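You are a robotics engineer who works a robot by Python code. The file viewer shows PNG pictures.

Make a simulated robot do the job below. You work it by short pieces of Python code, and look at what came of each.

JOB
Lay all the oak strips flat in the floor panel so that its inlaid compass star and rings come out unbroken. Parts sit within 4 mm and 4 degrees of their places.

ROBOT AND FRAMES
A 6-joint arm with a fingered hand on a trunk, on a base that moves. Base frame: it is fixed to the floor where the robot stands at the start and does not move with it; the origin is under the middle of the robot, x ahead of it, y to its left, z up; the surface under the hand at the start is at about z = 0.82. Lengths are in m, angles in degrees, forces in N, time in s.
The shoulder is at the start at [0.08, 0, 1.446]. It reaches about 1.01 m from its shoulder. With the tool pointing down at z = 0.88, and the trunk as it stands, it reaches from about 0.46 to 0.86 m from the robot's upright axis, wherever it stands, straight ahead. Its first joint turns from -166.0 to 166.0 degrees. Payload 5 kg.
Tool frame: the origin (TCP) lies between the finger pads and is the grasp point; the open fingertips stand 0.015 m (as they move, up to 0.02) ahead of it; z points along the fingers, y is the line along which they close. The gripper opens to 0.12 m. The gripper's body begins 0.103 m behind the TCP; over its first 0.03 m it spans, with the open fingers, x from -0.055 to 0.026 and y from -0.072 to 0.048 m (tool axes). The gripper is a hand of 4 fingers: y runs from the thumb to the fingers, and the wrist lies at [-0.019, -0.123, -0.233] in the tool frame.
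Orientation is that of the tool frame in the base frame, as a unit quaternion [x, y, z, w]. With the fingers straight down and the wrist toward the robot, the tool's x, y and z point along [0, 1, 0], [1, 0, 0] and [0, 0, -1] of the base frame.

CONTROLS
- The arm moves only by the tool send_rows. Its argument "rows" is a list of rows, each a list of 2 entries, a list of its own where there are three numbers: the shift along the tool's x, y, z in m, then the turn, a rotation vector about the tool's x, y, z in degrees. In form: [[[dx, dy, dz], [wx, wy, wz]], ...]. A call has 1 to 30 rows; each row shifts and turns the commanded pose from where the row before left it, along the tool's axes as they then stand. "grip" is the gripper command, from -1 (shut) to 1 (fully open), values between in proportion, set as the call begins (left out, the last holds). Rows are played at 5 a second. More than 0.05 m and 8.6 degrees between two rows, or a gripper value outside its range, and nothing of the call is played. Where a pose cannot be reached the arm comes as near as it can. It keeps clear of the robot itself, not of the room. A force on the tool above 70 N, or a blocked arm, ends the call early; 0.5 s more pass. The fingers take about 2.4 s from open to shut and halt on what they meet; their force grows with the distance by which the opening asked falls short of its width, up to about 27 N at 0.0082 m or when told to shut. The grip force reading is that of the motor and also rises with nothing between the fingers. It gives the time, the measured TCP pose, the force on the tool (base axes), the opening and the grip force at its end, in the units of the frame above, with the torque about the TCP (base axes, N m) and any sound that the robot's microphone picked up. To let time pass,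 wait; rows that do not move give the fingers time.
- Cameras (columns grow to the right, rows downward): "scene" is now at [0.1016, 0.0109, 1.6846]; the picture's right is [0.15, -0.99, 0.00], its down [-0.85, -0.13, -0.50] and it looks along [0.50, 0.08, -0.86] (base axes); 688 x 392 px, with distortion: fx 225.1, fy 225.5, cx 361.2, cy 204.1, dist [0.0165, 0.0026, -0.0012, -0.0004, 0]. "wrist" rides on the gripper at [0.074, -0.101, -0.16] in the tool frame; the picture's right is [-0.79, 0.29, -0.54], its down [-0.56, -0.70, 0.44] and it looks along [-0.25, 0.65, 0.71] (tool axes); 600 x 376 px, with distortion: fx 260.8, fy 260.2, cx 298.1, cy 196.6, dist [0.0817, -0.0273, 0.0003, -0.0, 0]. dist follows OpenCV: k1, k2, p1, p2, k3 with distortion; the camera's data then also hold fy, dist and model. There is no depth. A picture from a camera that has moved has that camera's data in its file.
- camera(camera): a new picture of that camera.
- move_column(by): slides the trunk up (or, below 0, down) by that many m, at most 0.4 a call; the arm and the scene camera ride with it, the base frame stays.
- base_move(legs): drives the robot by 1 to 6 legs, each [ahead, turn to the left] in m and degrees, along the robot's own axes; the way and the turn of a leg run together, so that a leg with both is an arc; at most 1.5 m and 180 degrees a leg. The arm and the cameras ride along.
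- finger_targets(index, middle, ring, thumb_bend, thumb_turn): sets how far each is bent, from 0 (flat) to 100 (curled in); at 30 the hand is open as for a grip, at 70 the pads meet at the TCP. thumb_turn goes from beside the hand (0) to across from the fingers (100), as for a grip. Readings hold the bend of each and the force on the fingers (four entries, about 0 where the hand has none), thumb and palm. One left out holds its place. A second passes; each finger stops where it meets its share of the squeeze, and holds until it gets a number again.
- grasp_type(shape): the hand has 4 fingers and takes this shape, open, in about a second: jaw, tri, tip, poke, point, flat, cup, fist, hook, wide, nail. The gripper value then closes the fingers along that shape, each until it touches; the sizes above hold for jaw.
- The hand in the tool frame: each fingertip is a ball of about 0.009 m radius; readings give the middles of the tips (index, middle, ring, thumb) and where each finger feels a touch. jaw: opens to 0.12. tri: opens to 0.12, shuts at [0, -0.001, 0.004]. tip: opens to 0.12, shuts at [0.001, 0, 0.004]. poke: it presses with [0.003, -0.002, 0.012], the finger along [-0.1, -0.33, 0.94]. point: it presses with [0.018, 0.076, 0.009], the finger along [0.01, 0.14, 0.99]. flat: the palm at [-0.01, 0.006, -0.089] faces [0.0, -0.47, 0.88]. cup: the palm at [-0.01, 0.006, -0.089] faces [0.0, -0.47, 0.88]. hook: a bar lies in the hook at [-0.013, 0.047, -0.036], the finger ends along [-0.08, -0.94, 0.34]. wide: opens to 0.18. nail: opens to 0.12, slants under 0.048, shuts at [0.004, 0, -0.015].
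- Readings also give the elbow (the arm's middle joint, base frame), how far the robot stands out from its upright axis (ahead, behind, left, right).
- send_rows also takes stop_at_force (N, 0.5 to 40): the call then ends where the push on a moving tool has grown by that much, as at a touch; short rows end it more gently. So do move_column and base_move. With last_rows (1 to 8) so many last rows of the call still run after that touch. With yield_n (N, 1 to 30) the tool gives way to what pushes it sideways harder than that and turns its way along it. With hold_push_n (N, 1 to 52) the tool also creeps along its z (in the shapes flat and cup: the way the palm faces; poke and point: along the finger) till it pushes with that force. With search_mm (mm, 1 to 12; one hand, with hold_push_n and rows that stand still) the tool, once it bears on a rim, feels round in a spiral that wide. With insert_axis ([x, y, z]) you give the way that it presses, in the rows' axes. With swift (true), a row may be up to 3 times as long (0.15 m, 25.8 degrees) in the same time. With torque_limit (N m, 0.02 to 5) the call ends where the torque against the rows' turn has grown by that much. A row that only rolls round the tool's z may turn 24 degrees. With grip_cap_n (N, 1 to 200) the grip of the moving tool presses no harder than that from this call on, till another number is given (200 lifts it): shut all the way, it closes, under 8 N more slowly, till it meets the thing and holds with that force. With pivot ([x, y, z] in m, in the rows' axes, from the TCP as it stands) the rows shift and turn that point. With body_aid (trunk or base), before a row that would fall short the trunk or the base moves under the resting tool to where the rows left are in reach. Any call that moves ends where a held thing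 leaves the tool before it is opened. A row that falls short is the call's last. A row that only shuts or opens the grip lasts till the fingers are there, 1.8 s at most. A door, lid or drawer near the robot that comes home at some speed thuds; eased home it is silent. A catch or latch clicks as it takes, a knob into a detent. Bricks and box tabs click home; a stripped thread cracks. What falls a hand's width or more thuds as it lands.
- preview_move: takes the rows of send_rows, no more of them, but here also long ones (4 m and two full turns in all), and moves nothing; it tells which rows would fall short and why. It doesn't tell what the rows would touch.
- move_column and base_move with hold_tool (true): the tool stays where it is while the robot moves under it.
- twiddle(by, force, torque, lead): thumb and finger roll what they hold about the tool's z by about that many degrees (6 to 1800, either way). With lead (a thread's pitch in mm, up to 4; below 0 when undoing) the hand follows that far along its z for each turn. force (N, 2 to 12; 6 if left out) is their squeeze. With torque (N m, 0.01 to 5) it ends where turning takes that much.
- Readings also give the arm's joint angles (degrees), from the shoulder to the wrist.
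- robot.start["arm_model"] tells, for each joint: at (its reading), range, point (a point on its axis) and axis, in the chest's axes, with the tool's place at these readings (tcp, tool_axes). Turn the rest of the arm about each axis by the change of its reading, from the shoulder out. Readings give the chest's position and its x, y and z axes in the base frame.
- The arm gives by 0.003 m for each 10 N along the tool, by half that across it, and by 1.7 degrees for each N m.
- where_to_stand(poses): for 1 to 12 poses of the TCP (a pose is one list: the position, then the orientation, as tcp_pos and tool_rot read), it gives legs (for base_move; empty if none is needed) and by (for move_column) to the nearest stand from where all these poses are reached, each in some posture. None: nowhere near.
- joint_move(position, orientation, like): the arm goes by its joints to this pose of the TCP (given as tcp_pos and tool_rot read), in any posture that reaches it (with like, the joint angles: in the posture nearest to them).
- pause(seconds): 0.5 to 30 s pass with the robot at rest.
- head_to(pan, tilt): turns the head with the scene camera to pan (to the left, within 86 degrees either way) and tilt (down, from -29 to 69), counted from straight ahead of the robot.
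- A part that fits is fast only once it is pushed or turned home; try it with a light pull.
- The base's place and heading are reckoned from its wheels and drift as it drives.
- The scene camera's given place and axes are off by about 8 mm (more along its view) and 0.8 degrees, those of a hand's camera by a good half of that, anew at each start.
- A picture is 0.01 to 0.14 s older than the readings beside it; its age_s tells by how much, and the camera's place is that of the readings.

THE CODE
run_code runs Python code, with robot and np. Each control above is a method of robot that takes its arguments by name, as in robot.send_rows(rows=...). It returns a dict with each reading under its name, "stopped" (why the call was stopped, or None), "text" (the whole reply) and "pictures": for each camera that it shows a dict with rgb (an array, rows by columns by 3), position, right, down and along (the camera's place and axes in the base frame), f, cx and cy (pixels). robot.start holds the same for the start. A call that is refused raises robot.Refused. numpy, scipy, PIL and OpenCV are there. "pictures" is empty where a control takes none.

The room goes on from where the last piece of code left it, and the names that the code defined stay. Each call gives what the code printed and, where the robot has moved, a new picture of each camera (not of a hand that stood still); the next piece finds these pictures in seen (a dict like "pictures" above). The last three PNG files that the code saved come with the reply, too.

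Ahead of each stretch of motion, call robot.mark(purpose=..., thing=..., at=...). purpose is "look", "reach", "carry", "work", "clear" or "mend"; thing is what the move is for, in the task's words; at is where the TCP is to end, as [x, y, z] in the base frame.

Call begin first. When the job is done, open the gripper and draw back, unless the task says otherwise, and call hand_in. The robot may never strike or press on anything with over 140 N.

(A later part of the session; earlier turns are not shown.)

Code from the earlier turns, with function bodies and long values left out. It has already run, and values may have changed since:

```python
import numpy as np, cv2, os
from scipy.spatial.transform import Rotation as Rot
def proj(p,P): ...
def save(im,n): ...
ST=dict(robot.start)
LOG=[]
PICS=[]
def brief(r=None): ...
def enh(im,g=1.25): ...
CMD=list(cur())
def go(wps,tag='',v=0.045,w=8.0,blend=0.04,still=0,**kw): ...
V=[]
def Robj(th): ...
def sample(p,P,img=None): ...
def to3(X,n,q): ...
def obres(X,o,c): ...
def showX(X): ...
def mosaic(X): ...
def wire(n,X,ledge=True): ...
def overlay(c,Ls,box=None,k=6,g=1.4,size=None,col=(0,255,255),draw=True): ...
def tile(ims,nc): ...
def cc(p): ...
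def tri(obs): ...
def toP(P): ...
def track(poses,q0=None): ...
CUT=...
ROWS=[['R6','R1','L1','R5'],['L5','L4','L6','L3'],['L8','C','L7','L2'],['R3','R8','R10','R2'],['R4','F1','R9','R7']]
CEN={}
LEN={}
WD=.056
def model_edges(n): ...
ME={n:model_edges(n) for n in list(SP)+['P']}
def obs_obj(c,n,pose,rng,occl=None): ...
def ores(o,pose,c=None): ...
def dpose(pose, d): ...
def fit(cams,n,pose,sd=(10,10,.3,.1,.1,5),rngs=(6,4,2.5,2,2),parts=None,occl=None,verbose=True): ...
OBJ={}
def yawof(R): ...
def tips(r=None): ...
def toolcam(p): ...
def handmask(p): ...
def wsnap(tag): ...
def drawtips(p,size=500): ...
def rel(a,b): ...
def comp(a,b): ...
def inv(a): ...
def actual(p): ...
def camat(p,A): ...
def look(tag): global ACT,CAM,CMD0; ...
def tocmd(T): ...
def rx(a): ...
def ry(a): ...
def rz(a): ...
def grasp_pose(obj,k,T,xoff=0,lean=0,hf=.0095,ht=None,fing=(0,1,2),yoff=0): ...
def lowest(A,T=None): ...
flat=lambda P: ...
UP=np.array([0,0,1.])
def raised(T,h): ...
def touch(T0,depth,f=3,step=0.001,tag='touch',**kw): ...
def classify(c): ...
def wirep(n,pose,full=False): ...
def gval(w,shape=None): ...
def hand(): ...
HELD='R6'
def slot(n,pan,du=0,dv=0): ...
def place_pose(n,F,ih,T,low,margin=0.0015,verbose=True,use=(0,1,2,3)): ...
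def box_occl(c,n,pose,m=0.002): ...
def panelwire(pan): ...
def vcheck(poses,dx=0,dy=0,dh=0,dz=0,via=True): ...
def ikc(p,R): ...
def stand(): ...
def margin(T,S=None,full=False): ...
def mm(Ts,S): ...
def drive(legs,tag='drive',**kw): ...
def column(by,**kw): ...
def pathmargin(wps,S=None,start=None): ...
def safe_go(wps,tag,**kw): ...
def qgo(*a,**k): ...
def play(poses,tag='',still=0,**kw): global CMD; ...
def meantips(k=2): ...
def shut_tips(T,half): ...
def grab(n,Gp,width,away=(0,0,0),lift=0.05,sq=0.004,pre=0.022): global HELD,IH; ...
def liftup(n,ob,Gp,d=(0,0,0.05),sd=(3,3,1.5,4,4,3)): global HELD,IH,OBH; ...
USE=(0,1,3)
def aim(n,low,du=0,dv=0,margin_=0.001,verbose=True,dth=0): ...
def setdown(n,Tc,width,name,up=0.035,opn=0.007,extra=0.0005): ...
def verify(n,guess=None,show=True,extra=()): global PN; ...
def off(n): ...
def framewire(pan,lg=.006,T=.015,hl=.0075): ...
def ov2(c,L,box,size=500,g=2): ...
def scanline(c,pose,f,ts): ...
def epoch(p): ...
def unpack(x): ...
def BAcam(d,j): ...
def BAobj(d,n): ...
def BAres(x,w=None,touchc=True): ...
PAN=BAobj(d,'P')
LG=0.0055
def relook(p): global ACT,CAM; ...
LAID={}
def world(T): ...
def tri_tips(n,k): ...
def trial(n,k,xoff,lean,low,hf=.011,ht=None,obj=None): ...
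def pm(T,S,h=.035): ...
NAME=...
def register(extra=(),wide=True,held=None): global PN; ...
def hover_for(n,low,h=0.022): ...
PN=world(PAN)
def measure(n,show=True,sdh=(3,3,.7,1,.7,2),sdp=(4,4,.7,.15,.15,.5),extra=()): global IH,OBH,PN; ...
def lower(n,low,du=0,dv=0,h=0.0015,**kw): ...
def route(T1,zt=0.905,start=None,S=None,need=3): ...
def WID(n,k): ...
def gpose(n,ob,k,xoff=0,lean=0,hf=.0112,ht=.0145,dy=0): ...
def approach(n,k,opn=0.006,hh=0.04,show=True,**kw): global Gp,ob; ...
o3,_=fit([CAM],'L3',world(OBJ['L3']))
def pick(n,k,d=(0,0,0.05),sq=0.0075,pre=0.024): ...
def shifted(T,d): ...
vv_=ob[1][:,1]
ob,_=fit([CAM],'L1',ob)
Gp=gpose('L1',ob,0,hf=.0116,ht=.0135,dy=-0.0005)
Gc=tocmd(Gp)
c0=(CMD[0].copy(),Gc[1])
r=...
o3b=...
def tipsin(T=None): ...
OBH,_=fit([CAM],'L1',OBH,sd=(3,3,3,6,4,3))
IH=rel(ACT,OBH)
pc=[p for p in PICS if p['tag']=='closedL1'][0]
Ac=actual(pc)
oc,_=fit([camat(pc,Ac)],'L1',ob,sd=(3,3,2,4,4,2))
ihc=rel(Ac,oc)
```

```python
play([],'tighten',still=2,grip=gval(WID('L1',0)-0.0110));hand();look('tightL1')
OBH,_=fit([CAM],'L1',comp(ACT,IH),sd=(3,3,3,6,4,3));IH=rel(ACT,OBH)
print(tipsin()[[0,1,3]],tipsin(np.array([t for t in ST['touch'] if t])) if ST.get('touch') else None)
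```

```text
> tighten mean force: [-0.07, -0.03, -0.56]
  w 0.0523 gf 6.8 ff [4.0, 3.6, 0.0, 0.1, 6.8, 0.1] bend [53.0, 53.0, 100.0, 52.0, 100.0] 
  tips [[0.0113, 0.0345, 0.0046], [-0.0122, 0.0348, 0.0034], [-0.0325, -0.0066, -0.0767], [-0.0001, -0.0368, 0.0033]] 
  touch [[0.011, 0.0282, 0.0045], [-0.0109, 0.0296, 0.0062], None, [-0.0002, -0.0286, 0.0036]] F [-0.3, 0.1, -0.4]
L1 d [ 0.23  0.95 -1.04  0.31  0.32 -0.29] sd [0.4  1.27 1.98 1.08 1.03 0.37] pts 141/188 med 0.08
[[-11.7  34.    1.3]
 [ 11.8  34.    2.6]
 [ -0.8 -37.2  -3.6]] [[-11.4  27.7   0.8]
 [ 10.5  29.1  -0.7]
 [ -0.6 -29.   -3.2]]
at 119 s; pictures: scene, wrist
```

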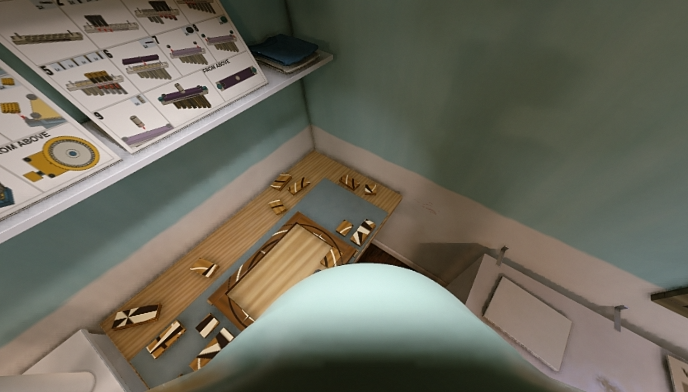

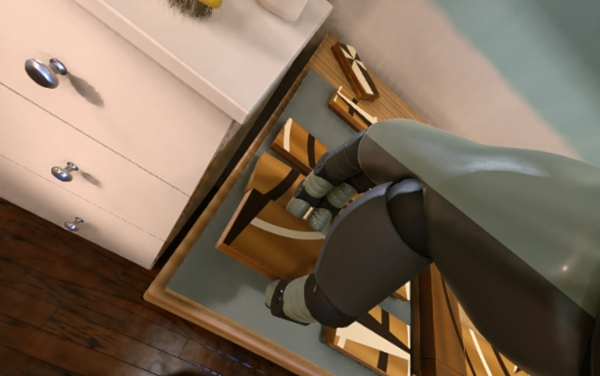

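```python
def heldtips(n=4):
    T=[l[1]['fingertips'] for l in LOG[-n:] if l[1].get('grasp_force',0)>3 and abs(l[1]['gripper_width']-ST['gripper_width'])<0.0018]
    return np.mean(T,0) if T else tips()
KH=0;MIDOFF=0.0
def fit_held(n,sdh=(3,3,2,3,3,2),verbose=True):
    """fit the held strip; the tips' midpoint pins it along the closing line"""
    global IH,OBH
    T=heldtips();axk=0 if KH%180 else 1;mid=(T[3]+T[[i for i in USE if i<3]].mean(0))/2
    P=comp(ACT,IH)
    for it in range(2):
        ih=rel(ACT,P);e=((mid-ih[0])@ih[1])[axk]-MIDOFF
        d=P[0]-CAM['position'];d/=np.linalg.norm(d);P=(P[0]+d*e/(d@P[1][:,axk]),P[1])
        sd=np.array(sdh,float);sd[axk]=0.4
        P,info=fit([CAM],n,P,sd=sd,verbose=verbose and it==1,rngs=(5,3,2) if it==0 else (2.5,2))
    OBH=P;IH=rel(ACT,P)
def measure(n,show=True,sdp=(4,4,.7,.15,.15,.5),extra=()):
    global IH,PN,OBH
    fit_held(n,sdh=(2,2,1.5,1,1,1))
    parts={'P':(np.zeros(3),np.eye(3))};parts.update({m:v for m,v in LAID.items() if m!=n});parts.update({m:rel(PAN,OBJ[m]) for m in extra})
    PN,info=fit([CAM],'panel',world(PAN),sd=sdp,parts=parts,occl=box_occl(CAM,n,OBH))
    e=rel(slot(n,PN),OBH);print('strip vs slot',np.round(e[0]*1e3,2),np.round(np.degrees(Rot.from_matrix(e[1]).as_rotvec()),2))
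    if show:
        L=np.vstack([wirep(n,OBH),panelwire(PN)]+[wirep(m,comp(PN,LAID[m])) for m in LAID if m!=n])
        L=L[(np.abs(proj(CAM,L))<2000).all((1,2))]
        g=min(2.5,150/np.percentile(CAM['rgb'][180:,150:330].mean(-1),80))
        save(overlay(CAM,L,box=(255,255,125),size=640,g=g),'a.png')
meantips=lambda k=4: heldtips(k)
fit_held('L1');print(tipsin(heldtips())[[0,1,3]])
OBJ['L3']=comp(inv(comp((np.array([PN[0][0],PN[0][1],PAN[0][2]]),Robj(yawof(PN[1]))),inv(PAN))),o3b)
def carry(n,low,h=0.02):
    hv,Tp=hover_for(n,low,h);robot.mark(purpose='carry',thing=NAME[n],at=list(Tp[0]))
    safe_go(route(raised(hv,.008),zt=max(0.905,hv[0][2]+.008))+[hv],'carry');brief();hand();look('over'+n);measure(n)
carry('L1','v+',0.024)
```

```text
L1 d [ 0.04  0.07 -0.06 -0.07 -0.06 -0.  ] sd [0.19 0.38 0.64 0.75 0.89 0.36] pts 137/183 med 0.09
[[-11.2  35.5  -0.4]
 [ 12.3  35.5   0.7]
 [ -0.4 -35.6  -6.5]]
tilt 14.9, strip edge 0.2 mm over the floor tips in strip frame [[-11.2, 35.5, -0.4], [12.3, 35.5, 0.7], [-0.4, -35.6, -6.5]]
t 121.6 tcp [0.3373, 0.0111, 0.8884] yaw 6.8 z [-0.16  -0.009 -0.987] F [-0.8, 0.2, -0.4] w 0.0517 gf 5.4 base [-0.0644, 0.1899, -48.6] stop None
  w 0.0517 gf 5.4 ff [2.9, 3.5, 0.0, 0.0, 5.7, 0.1] bend [53.0, 53.0, 100.0, 53.0, 100.0] 
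  tips [[0.0113, 0.0345, 0.0046], [-0.0122, 0.0348, 0.0034], [-0.0334, -0.0054, -0.0769], [-0.0001, -0.0368, 0.0033]] 
  touch [[0.0102, 0.0288, 0.0045], [-0.011, 0.0286, 0.0055], None, [0.0005, -0.0285, 0.0032]] F [-0.8, 0.2, -0.4]
L1 d [ 0.01  0.01 -0.04  0.22 -0.05 -0.02] sd [0.17 0.36 0.58 0.67 0.67 0.3 ] pts 127/186 med 0.11
panel d [-0.77 -0.42 -0.16  0.04  0.02  0.01] sd [0.05 0.03 0.07 0.03 0.04 0.03] pts 1578/2036 med 0.23
strip vs slot [ 0.42  5.14 30.16] [-14.58   0.14  -0.02]
at 122 s; pictures: scene, wrist, a.png
```

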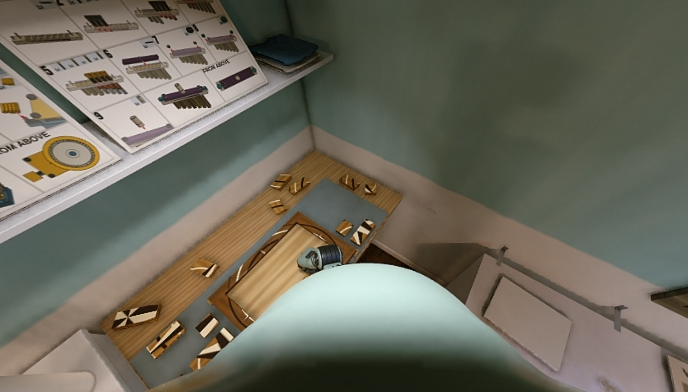

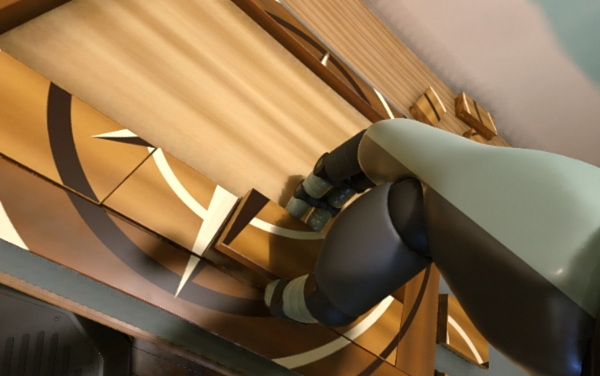

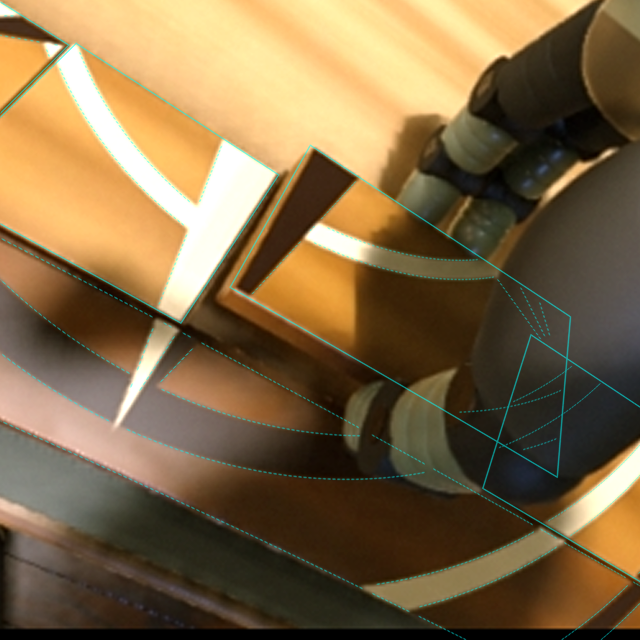

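```python
def refit_laid(names,held=None,w=0.5):
    oc=box_occl(CAM,held,OBH) if held else None
    for m in names:
        f,i=fit([CAM],m,comp(PN,LAID[m]),sd=(1.5,1.5,.05,.03,.03,1),rngs=(3,2,2),occl=oc,verbose=False)
        if i is None or i['n']<40: continue
        LAID[m]=rel(PN,f);print('  ',m,'u %.2f v %.2f th %.2f'%off(m),'med %.2f n %d'%(i['med'],i['n']),np.round(i['sd'][[0,1,5]],2))
oc=box_occl(CAM,'L1',OBH)
PN,i=fit([CAM],'P',PN,sd=(2,2,.5,.1,.1,.3),occl=oc);refit_laid(['R6','R1','R5'],'L1')
fit([CAM],'R1',comp(PN,LAID['R1']),sd=(3,3,5,5,5,2))
Tc=lower('L1','v+',-0.1,0.6)
```

```text
P d [-0.03 -0.    0.14 -0.04  0.04 -0.02] sd [0.08 0.04 0.11 0.04 0.04 0.04] pts 990/1369 med 0.22
   R6 u -0.04 v 0.98 th -0.38 med 0.25 n 240 [0.1  0.12 0.12]
   R1 u -0.57 v 1.78 th -0.99 med 0.19 n 213 [0.1  0.09 0.17]
   R5 u 0.22 v 0.64 th -0.81 med 0.12 n 164 [0.21 0.25 0.29]
R1 d [ 0.03 -0.17  0.35  1.71  0.25  0.19] sd [0.12 0.3  0.89 1.04 1.38 0.34] pts 213/224 med 0.12
tilt 14.3, strip edge 0.2 mm over the floor tips in strip frame [[-10.8, 35.6, -0.4], [12.7, 35.6, 0.6], [-0.1, -35.6, -5.8]]
  to go (u,v,w) [ -0.57   0.94 -22.06] [ 0.24 -0.1   0.02]
t 123.3 tcp [0.3376, 0.0131, 0.868] yaw 6.6 z [-0.156 -0.016 -0.988] F [0.0, 0.3, 0.5] w 0.0523 gf 5.4 base [-0.0644, 0.1899, -48.6] stop None
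L1 d [ 0.03  0.01  0.    0.16 -0.16 -0.07] sd [0.16 0.36 0.58 0.68 0.68 0.3 ] pts 152/184 med 0.12
panel d [-0.13 -0.3  -0.22 -0.04  0.1  -0.08] sd [0.05 0.03 0.06 0.02 0.03 0.03] pts 1591/2004 med 0.19
strip vs slot [-0.73  6.17  9.46] [-13.94  -0.89  -0.24]
tilt 14.1, strip edge 0.2 mm over the floor tips in strip frame [[-11.0, 35.6, -0.5], [12.3, 35.7, -0.0], [-0.2, -35.7, -5.6]]
  to go (u,v,w) [ 0.63 -0.18 -1.64] [-0.16  0.91  0.13]
at 123 s; pictures: scene, wrist, a.png
```

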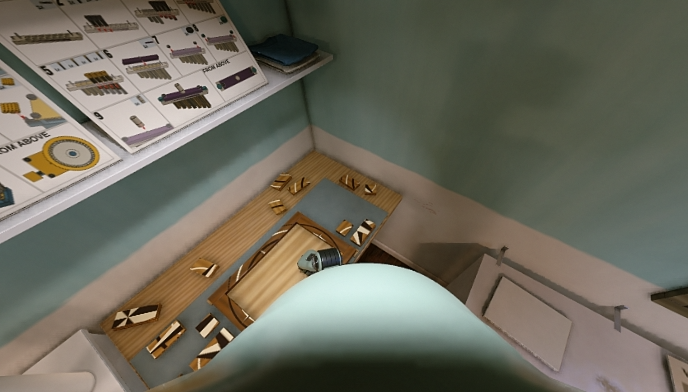

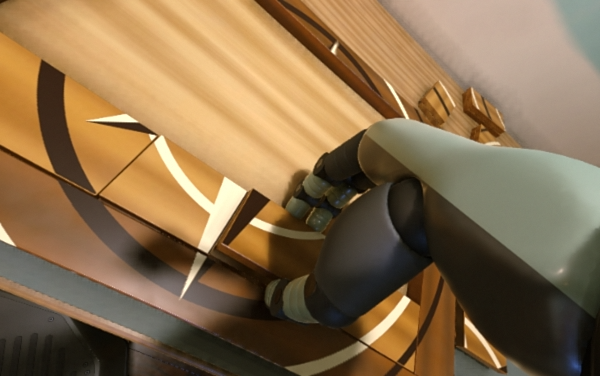

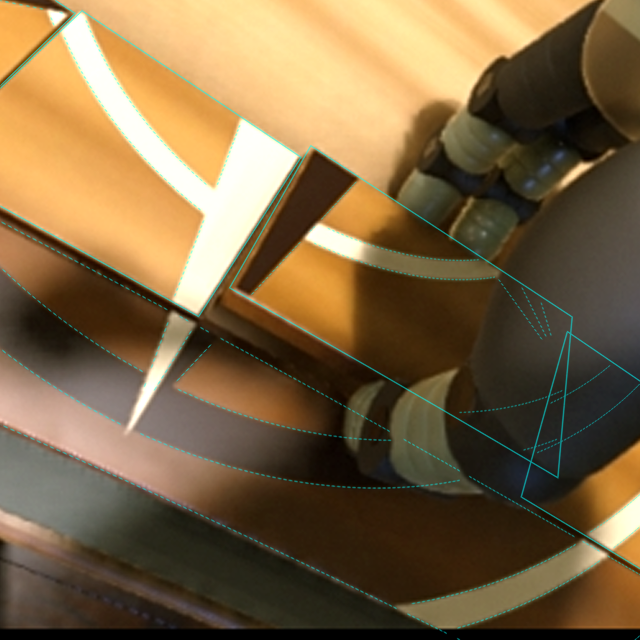

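```python
def release(n,Tc,width,opn=0.006,extra=0.0003):
    r=play([raised(Tc,0.0007),raised(Tc,-extra)],'set',stop_at_force=3)
    robot.mark(purpose='clear',thing=NAME[n],at=list(CMD[0]+UP*0.035))
    play([],'open',still=1,grip=gval(width+opn));print('  w',ST['gripper_width'],ST['finger forces'],ST.get('touch'));look('open'+n)
release('L1',Tc,0.056);verify('L1')
print(np.round((lowest(ACT)-PN[0])@PN[1]*1e3,1))
```

```text
> set stopped in row 2: the force on the tool changed by as much as was asked; the commanded pose now lies on the row's line, as far along as the tool got
  > open mean force: [-0.07, 0.35, 0.07]
  w 0.061 [0.1, 0.0, 0.0, 0.0, 0.0, 0.0] None
panel d [ 0.75 -0.03  0.49  0.02 -0.01 -0.04] sd [0.05 0.03 0.06 0.02 0.03 0.03] pts 1580/1997 med 0.19
L1 d [-0.3   2.25  1.41 -0.63 -0.31 -0.19] sd [0.3  0.65 2.26 1.68 1.62 0.28] pts 183/222 med 0.08
L1 offset from its place: u -0.11 v 2.68 mm, -0.24 deg med 0.10
[[  44.1  -68.8   -1.2]
 [  67.1  -68.8   -1.2]
 [  90.9 -104.7   75.9]
 [  56.5 -148.4   13.6]]
at 126 s; pictures: scene, wrist, a.png
```

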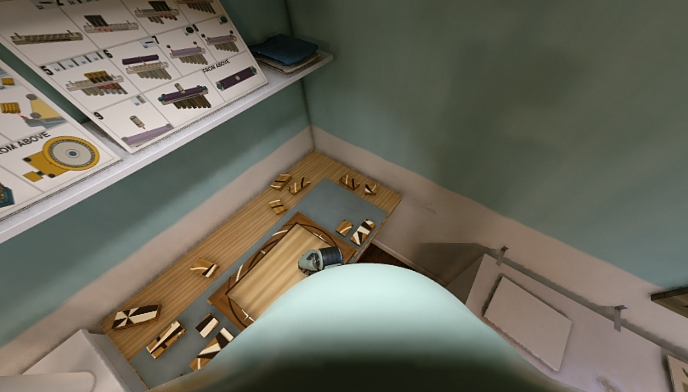

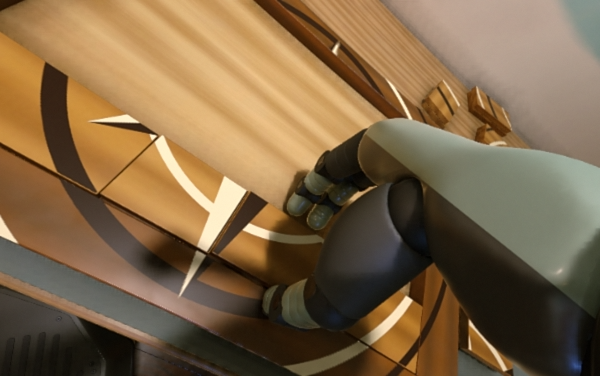

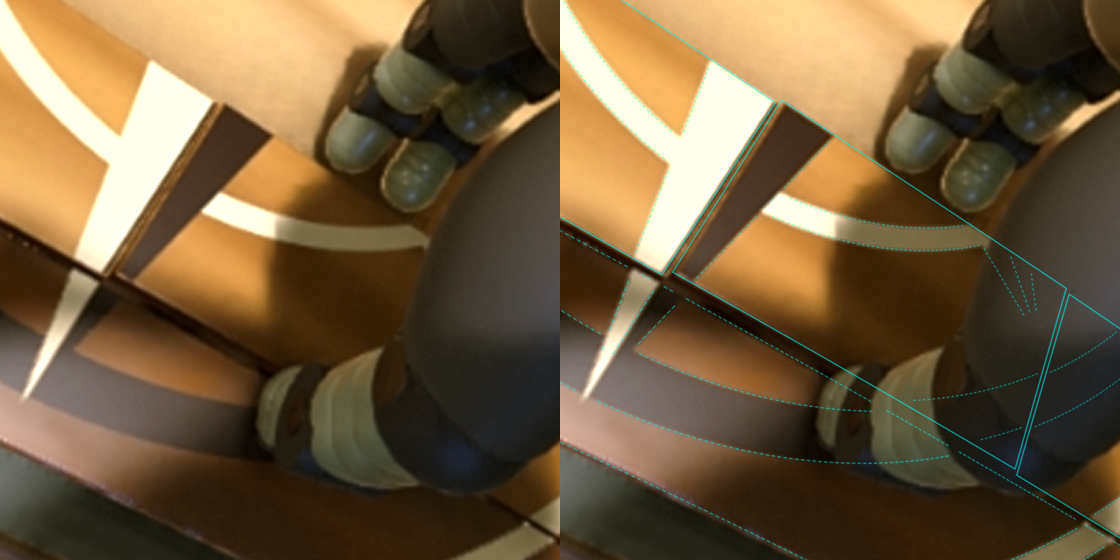

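```python
def contact_v(z,r=0.0082):
    # fingertip centre's distance behind the upper far face at contact; z: centre height against the top
    a=r if z<=0 else np.sqrt(max(r*r-z*z,0));dz=z+0.0085
    b=LG+(r if dz<=0 else np.sqrt(max(0.0088**2-dz*dz,0)) if dz<0.0088 else -1)
    return max(a,b)
def pushv(n,tv=-0.2,dz=0,f=6,up=0.035):
    Tt=((lowest(ACT,meantips2())-PN[0])@PN[1])[:2].mean(0);goal=CEN[n][1]+WD/2+tv*1e-3+contact_v(Tt[2]+dz)
    d=goal-Tt[1];print('push %.1f mm'%(d*1e3));c0=(CMD[0].copy(),CMD[1]);vv=PN[1][:,1]
    robot.mark(purpose='work',thing=NAME[n],at=list(c0[0]+vv*d))
    k=max(2,int(np.ceil(abs(d)/0.003)))
    r=play([shifted(c0,vv*d*s+UP*dz*min(1,s*2)) for s in np.arange(1,k+1)/k],'push',stop_at_force=f);print('  ',ST['finger forces'],ST['wrist_force'],ST.get('touch'))
    robot.mark(purpose='clear',thing=NAME[n],at=list(CMD[0]+UP*up))
    go([shifted(CMD,vv*0.003+UP*0.004),shifted(CMD,vv*0.003+UP*up)],'up',v=0.025,blend=0.003);look('laid'+n)
def meantips2(): return tips()
pushv('L1',-0.2);verify('L1');refit_laid(['R6','R1','R5'])
```

```text
push -7.0 mm
   [0.2, 0.6, 0.1, 0.0, 0.1, 0.1] [0.7, -0.3, 0.0] [None, [-0.0104, 0.0371, 0.0132], None, None]
panel d [ 0.18  0.14  0.8   0.01 -0.04  0.03] sd [0.05 0.03 0.06 0.03 0.03 0.03] pts 1743/2163 med 0.21
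L1 d [-0.14  1.01  0.45  0.8   0.52 -0.41] sd [0.34 0.62 1.98 2.06 0.98 0.3 ] pts 197/243 med 0.10
L1 offset from its place: u -0.02 v 1.22 mm, -0.46 deg med 0.10
   R6 u -0.07 v 1.04 th -0.40 med 0.22 n 289 [0.1  0.12 0.1 ]
   R1 u -0.59 v 1.80 th -1.04 med 0.19 n 213 [0.11 0.1  0.19]
   R5 u 0.11 v 0.50 th -0.68 med 0.13 n 108 [0.26 0.31 0.46]
at 127 s; pictures: scene, wrist, a.png
```

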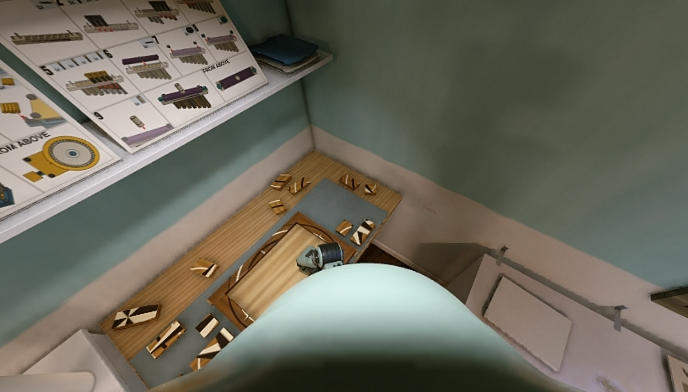

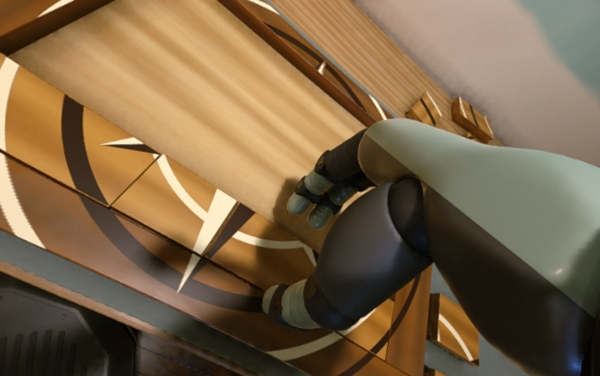

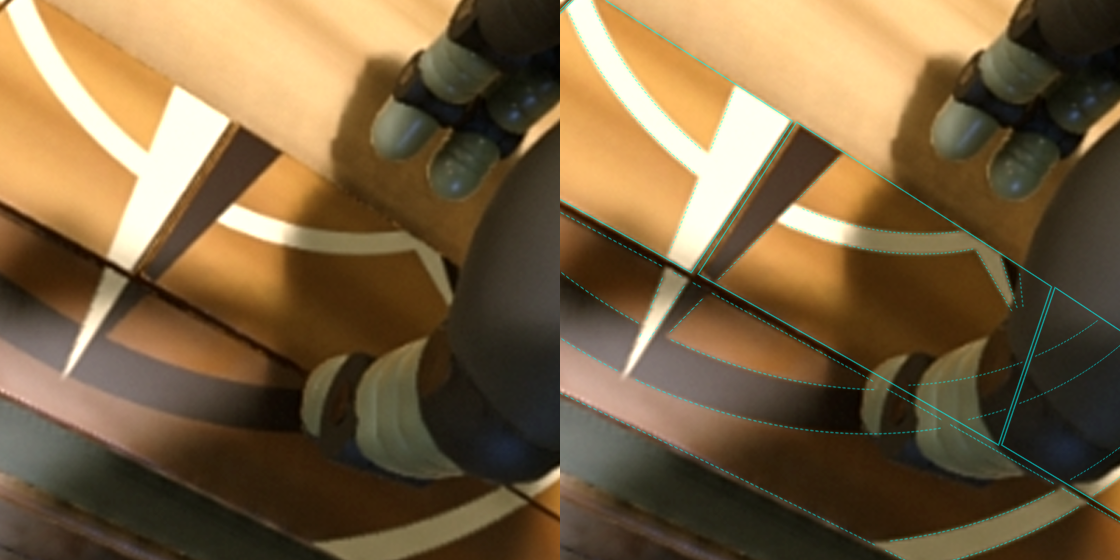

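```python
P,e=tri([(V[3],(222.5,88)),([p for p in PICS if p['tag']=='hoverL1'][0],(247,110))]);print('dresser corner',toP(P),e)
def approach(n,k,opn=0.006,hh=0.04,show=True,**kw):
    global ob,Gp,KH
    KH=k
    g=gpose(n,world(OBJ[n]),k,**kw);robot.mark(purpose='reach',thing=NAME[n],at=list(g[0]))
    safe_go(route(raised(g,hh)),'hover',grip=gval(WID(n,k)+opn));brief();look('hover'+n)
    ob,info=fit([CAM],n,world(OBJ[n]));Gp=gpose(n,ob,k,**kw)
    print('margin',margin(Gp,None,True),'tips vs strip',np.round((lowest(Gp)-ob[0])@ob[1]*1e3,1)[[0,1,3]].tolist())
    if show: save(overlay(CAM,wirep(n,ob),size=400,g=min(2.5,150/np.percentile(CAM['rgb'][180:,150:330].mean(-1),80))),'a.png')
g=gpose('L3',world(OBJ['L3']),90,xoff=0.003);print(yawof(g[1]),margin(g,None,True))
ih=rel(g,world(OBJ['L3']));p=place_pose('L3',slot('L3',world(PAN)),ih,tri_tips('L3',90),'u-',use=USE);print(margin(p,None,True),margin(raised(p,.03),None,True))
approach('L3',90,opn=0.008,xoff=0.003)
```

```text
dresser corner [-0.5659 -0.0019 -0.0217] [[-1.2, 1.0], [0.5, -2.5]]
103.56383953720913 (np.float64(15.2), 'body')
tilt 9.0, strip edge 0.5 mm over the floor tips in strip frame [[-51.8, -8.0, -6.8], [-51.8, 14.0, -6.8], [51.8, 3.0, -3.5]]
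(np.float64(14.9), 'pitch') (np.float64(9.6), 'pitch')
t 130.8 tcp [0.3228, 0.5438, 0.8909] yaw 103.9 z [ 0.    -0.018 -1.   ] F [0.1, -0.6, 0.1] w 0.0945 gf 0.0 base [-0.0644, 0.1899, -48.6] stop None
L3 d [ 0.82 -0.87  0.09  0.    0.01 -0.2 ] sd [0.17 0.24 0.28 0.1  0.1  0.3 ] pts 185/234 med 0.12
margin (np.float64(15.2), 'body') tips vs strip [[-56.1, -8.7, -7.1], [-56.3, 14.0, -5.7], [58.0, 2.7, -3.6]]
at 131 s; pictures: scene, wrist, a.png
```

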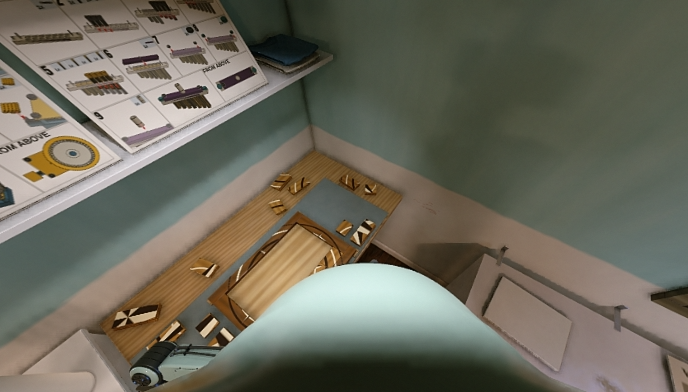

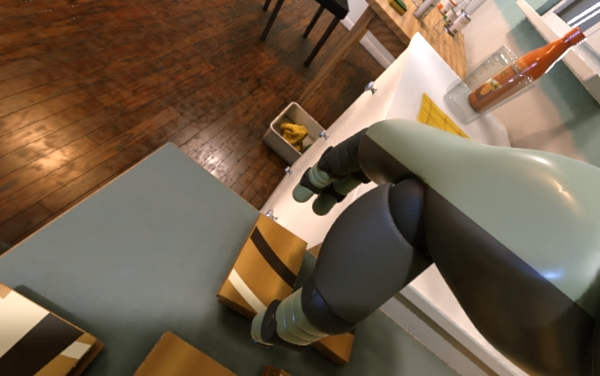

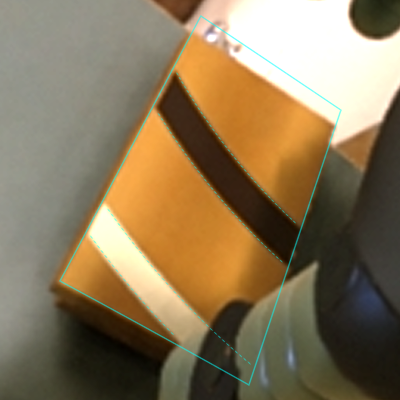

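```python
def stripview(c,n,pose,res=0.00035,m=.012):
    U,Vv=np.meshgrid(np.arange(-.082,.082,res),np.arange(.036,-.036,-res))
    im=sample(c,pose[0]+U[...,None]*pose[1][:,0]+Vv[...,None]*pose[1][:,1]);im=enh(im,min(2.5,190/np.percentile(im.mean(-1),90))).copy()
    for s in(-1,1):
        x=int(round((s*LEN[n]/2+.082)/res))
        for y in(0,92,186): cv2.line(im,(x,y),(x,y+20),(0,255,255),1)
    cv2.putText(im,n,(2,14),0,.5,(0,255,0),1);return im
def bytag(t): return [p for p in PICS if p['tag']==t and p['cam']=='wrist'][0]
def camof(t): p=bytag(t);return camat(p,actual(p))
ims=[stripview(CAM,'L3',ob)]
for n,t in(('L6','survey3'),('L4','survey3'),('L5','survey3'),('L2','survey3'),('L7','survey3'),('L8','survey2'),('C','survey2'),('R3','survey0'),('R10','survey1'),('R2','hoverR6'),('R4','hoverR6'),('F1','back'),('R9','survey1'),('R7','hoverR5')):
    c=camof(t);f,_=fit([c],n,OBJ[n],verbose=False);ims.append(stripview(c,n,f))
save(tile(ims,3),'a.png')
```

```text
at 131 s; pictures: a.png
```

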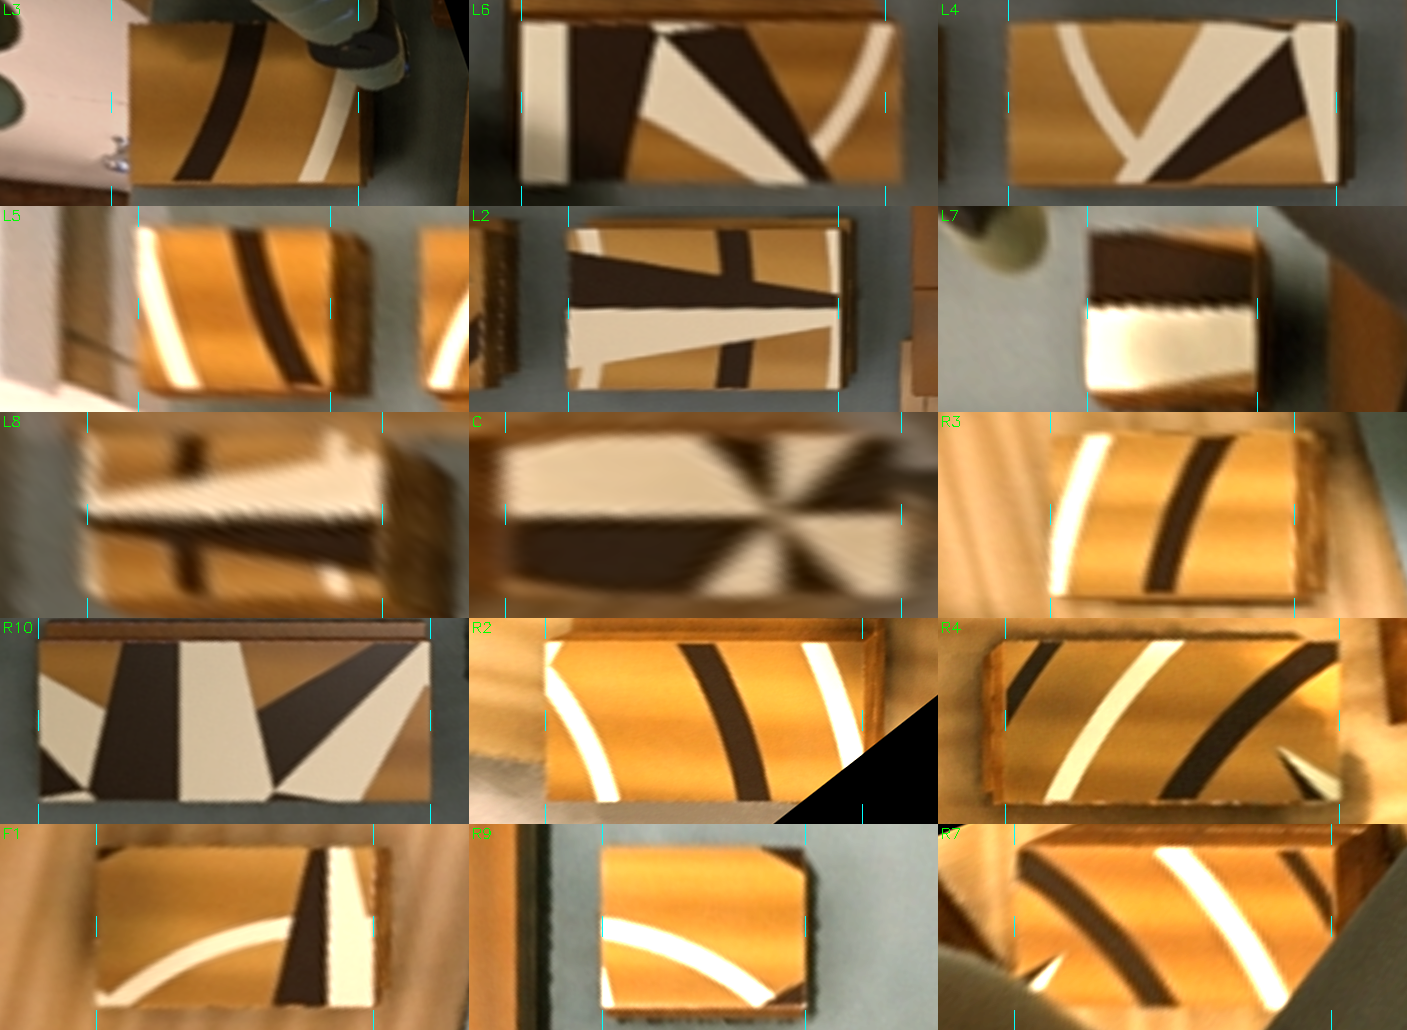

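```python
def recut(i,k,val):
    global ob
    CUT[i][k]=val
    for j in(k-1,k):
        n=ROWS[i][j];c=np.array([(CUT[i][j]+CUT[i][j+1])/2,(i-2)*.057]);du=c[0]-CEN[n][0];CEN[n]=c;LEN[n]=CUT[i][j+1]-CUT[i][j]-.001;ME[n]=model_edges(n)
        OBJ[n]=(OBJ[n][0]+OBJ[n][1][:,0]*du,OBJ[n][1])
recut(1,3,0.1186)
ob,_=fit([CAM],'L3',world(OBJ['L3']));Gp=gpose('L3',ob,90,xoff=0.003)
def grab(n,Gp,width,sq=0.011,pre=0.022,cap=9,opn=None):
    Gc=tocmd(Gp);kw={} if opn is None else dict(grip=gval(width+opn))
    go([raised(Gc,pre),raised(Gc,0.012)],'down',v=0.02,blend=0.004,**kw)
    r=play([raised(Gc,0.007),raised(Gc,0.003),raised(Gc,0.001),Gc],'down2',stop_at_force=4)
    if r['stopped']:
        left=(np.array(ST['tcp_pos'])-Gp[0])[2];print('stopped %.1f mm above'%(left*1e3),ST.get('touch'))
        if left>0.0016: hand();return False
    play([],'close',still=2,grip=gval(width-sq),grip_cap_n=cap);print('  closed w',ST['gripper_width'],ST['finger forces'],ST.get('touch'))
    return ST['grasp_force']>3
def liftup(n,ob,Gp,d=(0,0,0.05)):
    global IH,HELD,OBH
    go([raised(CMD,0.018),(CMD[0]+np.array(d),CMD[1])],'lift',v=0.025,blend=0.008);print('  lifted w',ST['gripper_width'],ST['finger forces'],ST.get('touch'));look('lift'+n)
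    IH=rel(Gp,ob);ih0_=IH;HELD=n;fit_held(n,sdh=(3,3,2,4,4,3));e=rel(ih0_,IH)
    print('  moved in the grip',np.round(e[0]*1e3,1),np.round(np.degrees(Rot.from_matrix(e[1]).as_rotvec()),1),'tips',tipsin(heldtips())[list(USE)].tolist())
def pick(n,d=(0,0,0.05),**kw):
    robot.mark(purpose='reach',thing=NAME[n],at=list(Gp[0]))
    if not grab(n,Gp,WID(n,KH),**kw): print('NOT GRASPED');return False
    robot.mark(purpose='carry',thing=NAME[n],at=list(slot(n,world(PAN))[0]))
    liftup(n,ob,Gp,d);return ST['grasp_force']>3
def carry(n,low,h=0.022):
    hv,Tp=hover_for(n,low,h);robot.mark(purpose='carry',thing=NAME[n],at=list(Tp[0]))
    safe_go(route(raised(hv,.008),zt=max(0.905,hv[0][2]+.008))+[hv],'carry');brief();print('  w',ST['gripper_width'],ST['finger forces']);look('over'+n);measure(n)
if pick('L3',opn=0.008): carry('L3','u-')
```

```text
L3 d [ 0.83 -0.88  0.09  0.    0.01 -0.21] sd [0.17 0.24 0.28 0.1  0.1  0.3 ] pts 215/227 med 0.10
  > close mean force: [-0.11, 0.31, 0.27]
  closed w 0.0764 [4.3, 4.8, 0.0, 0.0, 8.7, 0.1] [[0.0111, 0.0411, 0.0045], [-0.0122, 0.0405, 0.0051], None, [0.0011, -0.0409, 0.0024]]
  lifted w 0.0764 [4.1, 4.6, 0.0, 0.0, 8.6, 0.0] [[0.0115, 0.0412, 0.0051], [-0.0109, 0.0415, 0.0032], None, [-0.0005, -0.0418, 0.0029]]
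L3 d [ 0.05 -0.26  0.19 -0.82  0.05  0.48] sd [0.38 0.5  0.62 1.34 0.6  0.82] pts 133/153 med 0.11
  moved in the grip [ 0.1 -1.8  1.1] [-1.5  0.5  1.4] tips [[-47.9, -5.1, -7.5], [-47.8, 17.0, -6.8], [47.9, 4.6, -4.3]]
tilt 9.4, strip edge 1.1 mm over the floor tips in strip frame [[-47.9, -5.1, -7.5], [-47.8, 17.0, -6.8], [47.9, 4.6, -4.3]]
t 139.5 tcp [0.4056, -0.0809, 0.8852] yaw 96.2 z [ 0.046 -0.183 -0.982] F [-0.1, 0.7, -1.3] w 0.0748 gf 9.5 base [-0.0644, 0.1899, -48.6] stop None
  w 0.0748 [4.5, 4.6, 0.1, 0.0, 9.0, 0.0]
L3 d [-0.    0.04 -0.05  0.06 -0.11 -0.17] sd [0.35 0.42 0.55 0.72 0.45 0.52] pts 124/148 med 0.08
panel d [-0.6   0.18  0.13 -0.08 -0.01  0.11] sd [0.04 0.05 0.06 0.03 0.02 0.03] pts 2902/3589 med 0.18
strip vs slot [-2.99  1.69 28.83] [-0.59 -9.86 -0.69]
at 139 s; pictures: scene, wrist, a.png
```

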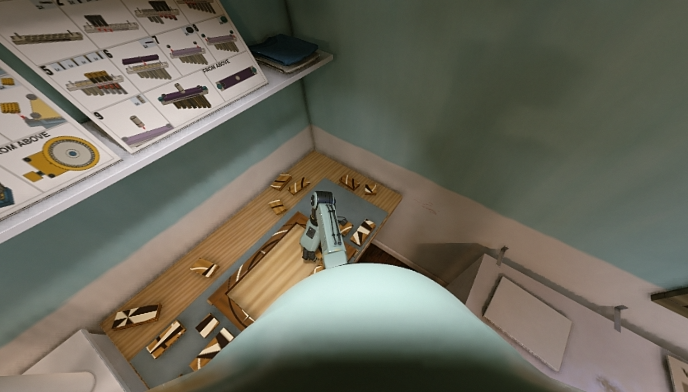

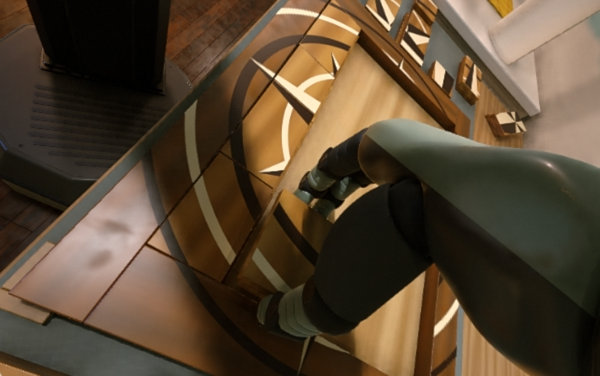

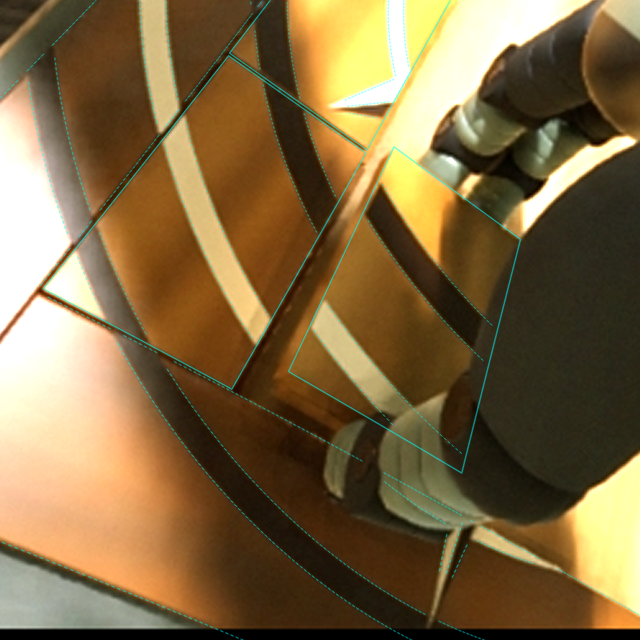

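```python
refit_laid(['R1','L1','R5'],'L3')
def lay(n,low,du,dv,width=None,opn=0.006,tol=1.5,**kw):
    Tc=lower(n,low,du,dv,show=False,**kw);err=(Tc[0]-CMD[0])@PN[1]*1e3
    if np.abs(err[:2]).max()>tol or err[2]<-3.2: print('CHECK',err);hand();return False
    release(n,Tc,width or WID(n,KH),opn);verify(n);return True
def clear(n,up=0.035,show=True):
    robot.mark(purpose='clear',thing=NAME[n],at=list(CMD[0]+UP*up));go([raised(CMD,up)],'up',v=0.025);look('laid'+n);verify(n,show=show)
if lay('L3','u-',0.1,0.4): clear('L3')
```

```text
R1 u -0.59 v 1.78 th -1.12 med 0.25 n 192 [0.29 0.2  0.4 ]
   L1 u -0.11 v 1.12 th -0.45 med 0.13 n 317 [0.14 0.1  0.2 ]
   R5 u 0.26 v 0.66 th -0.77 med 0.10 n 305 [0.1  0.12 0.15]
tilt 10.0, strip edge 0.5 mm over the floor tips in strip frame [[-47.8, -6.9, -6.8], [-48.0, 15.3, -6.3], [47.9, 3.9, -4.5]]
  to go (u,v,w) [ -0.64  -1.29 -21.62] [ 0.52 -0.14  0.74]
t 140.9 tcp [0.4038, -0.081, 0.8645] yaw 96.6 z [ 0.059 -0.182 -0.982] F [0.3, -0.2, -0.2] w 0.0748 gf 8.4 base [-0.0644, 0.1899, -48.6] stop None
L3 d [ 0.03 -0.01  0.03  0.05 -0.02 -0.05] sd [0.35 0.37 0.54 0.7  0.45 0.49] pts 136/148 med 0.10
panel d [ 0.47 -0.06 -0.33 -0.03  0.15  0.01] sd [0.05 0.04 0.06 0.03 0.02 0.03] pts 2518/3210 med 0.19
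strip vs slot [-4.11 -0.43  9.13] [  0.15 -10.23  -0.4 ]
tilt 9.4, strip edge 0.8 mm over the floor tips in strip frame [[-47.9, -7.0, -6.8], [-48.0, 15.3, -7.2], [48.0, 3.0, -3.9]]
  to go (u,v,w) [ 0.73  0.83 -2.  ] [-0.18  0.83  0.39]
  > set stopped in row 2: the force on the tool changed by as much as was asked; the commanded pose now lies on the row's line, as far along as the tool got
  > open mean force: [0.01, -0.53, 1.46]
  w 0.0864 [3.0, 0.0, 0.0, 0.1, 0.1, 0.1] [[0.0167, 0.0592, 0.0136], None, None, None]
panel d [-0.3   0.78  1.32  0.02 -0.03  0.01] sd [0.05 0.04 0.07 0.03 0.02 0.03] pts 2604/3325 med 0.19
L3 d [-0.66  1.29  0.07 -0.09  0.18  0.97] sd [0.78 0.61 1.86 1.38 1.67 0.67] pts 158/167 med 0.08
L3 offset from its place: u -0.67 v 1.33 mm, 0.90 deg med 0.08
panel d [ 0.86 -0.57 -0.86 -0.09  0.01 -0.14] sd [0.05 0.05 0.07 0.03 0.02 0.03] pts 3054/3738 med 0.17
L3 d [-0.88  1.45 -0.58 -1.13  1.07  1.41] sd [0.52 0.61 1.67 1.12 1.38 0.43] pts 221/243 med 0.08
L3 offset from its place: u -0.64 v 1.42 mm, 0.92 deg med 0.11
at 144 s; pictures: scene, wrist, a.png
```

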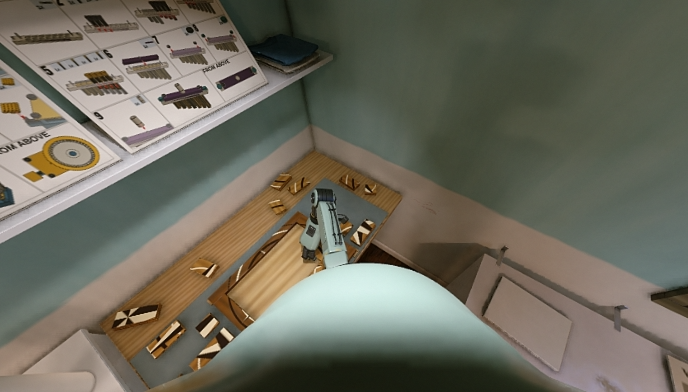

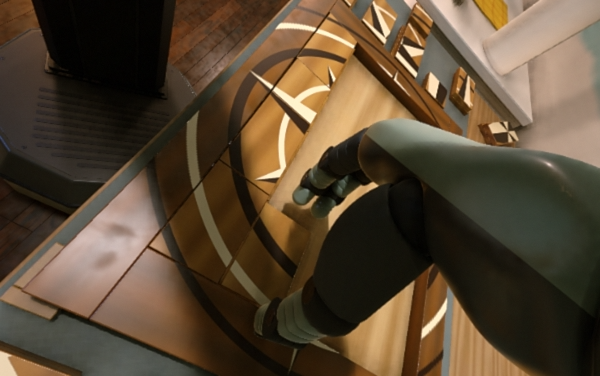

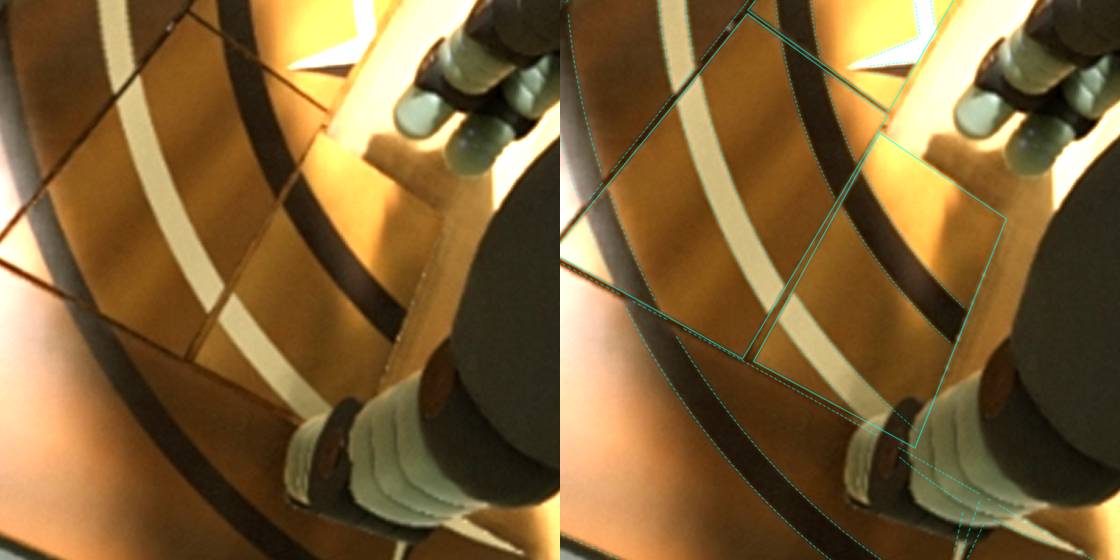

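```python
approach('L5',0,opn=0.008,hf=.0104,ht=.0145,show=False)
if pick('L5'): carry('L5','v+')
```

```text
t 147.9 tcp [0.4003, 0.5541, 0.8876] yaw 7.4 z [-0.029 -0.006 -1.   ] F [0.1, 0.6, -0.2] w 0.0687 gf 0.0 base [-0.0644, 0.1899, -48.6] stop None
L5 d [ 0.3  -1.58 -0.02 -0.    0.   -0.07] sd [0.15 0.35 0.29 0.1  0.1  0.36] pts 161/186 med 0.11
margin (np.float64(7.3), 'body') tips vs strip [[-11.0, 46.7, -7.7], [10.9, 47.3, -8.1], [-0.4, -42.2, -2.0]]
  > close mean force: [0.04, -0.03, 0.51]
  closed w 0.0558 [4.2, 4.4, 0.0, 0.0, 8.3, 0.0] [[0.0116, 0.0314, 0.0072], [-0.011, 0.0315, 0.007], None, [0.0002, -0.031, 0.0034]]
  lifted w 0.0517 [3.9, 3.9, 0.0, 0.0, 6.9, 0.0] [[0.0116, 0.0289, 0.0055], [-0.0072, 0.032, 0.0135], None, [-0.0005, -0.0273, 0.0048]]
L5 d [-0.04  0.01  0.06 -0.31 -0.18 -0.16] sd [0.36 0.39 0.61 0.99 0.78 0.62] pts 135/136 med 0.12
  moved in the grip [-0.4  2.3 -3.2] [-6.8  0.9 -0.2] tips [[-11.0, 35.8, -0.3], [11.8, 35.0, -0.1], [0.3, -35.4, -3.3]]
tilt 12.1, strip edge 0.2 mm over the floor tips in strip frame [[-11.0, 35.8, -0.3], [11.8, 35.0, -0.1], [0.3, -35.4, -3.3]]
t 154.5 tcp [0.364, 0.2369, 0.8894] yaw 7.6 z [-0.121 -0.026 -0.992] F [-0.5, -0.1, -0.9] w 0.0513 gf 4.0 base [-0.0644, 0.19, -48.6] stop None
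  w 0.0513 [3.5, 2.3, 0.0, 0.0, 5.6, 0.0]
L5 d [-0.02  0.04 -0.06 -0.1   0.3  -0.11] sd [0.37 0.37 0.59 0.72 0.61 0.47] pts 135/138 med 0.14
panel d [-0.33 -0.31 -0.18  0.06 -0.01  0.14] sd [0.05 0.11 0.25 0.06 0.09 0.04] pts 1219/1343 med 0.16
strip vs slot [ 1.84  4.56 29.64] [-12.33   1.7   -0.68]
at 155 s; pictures: scene, wrist, a.png
```

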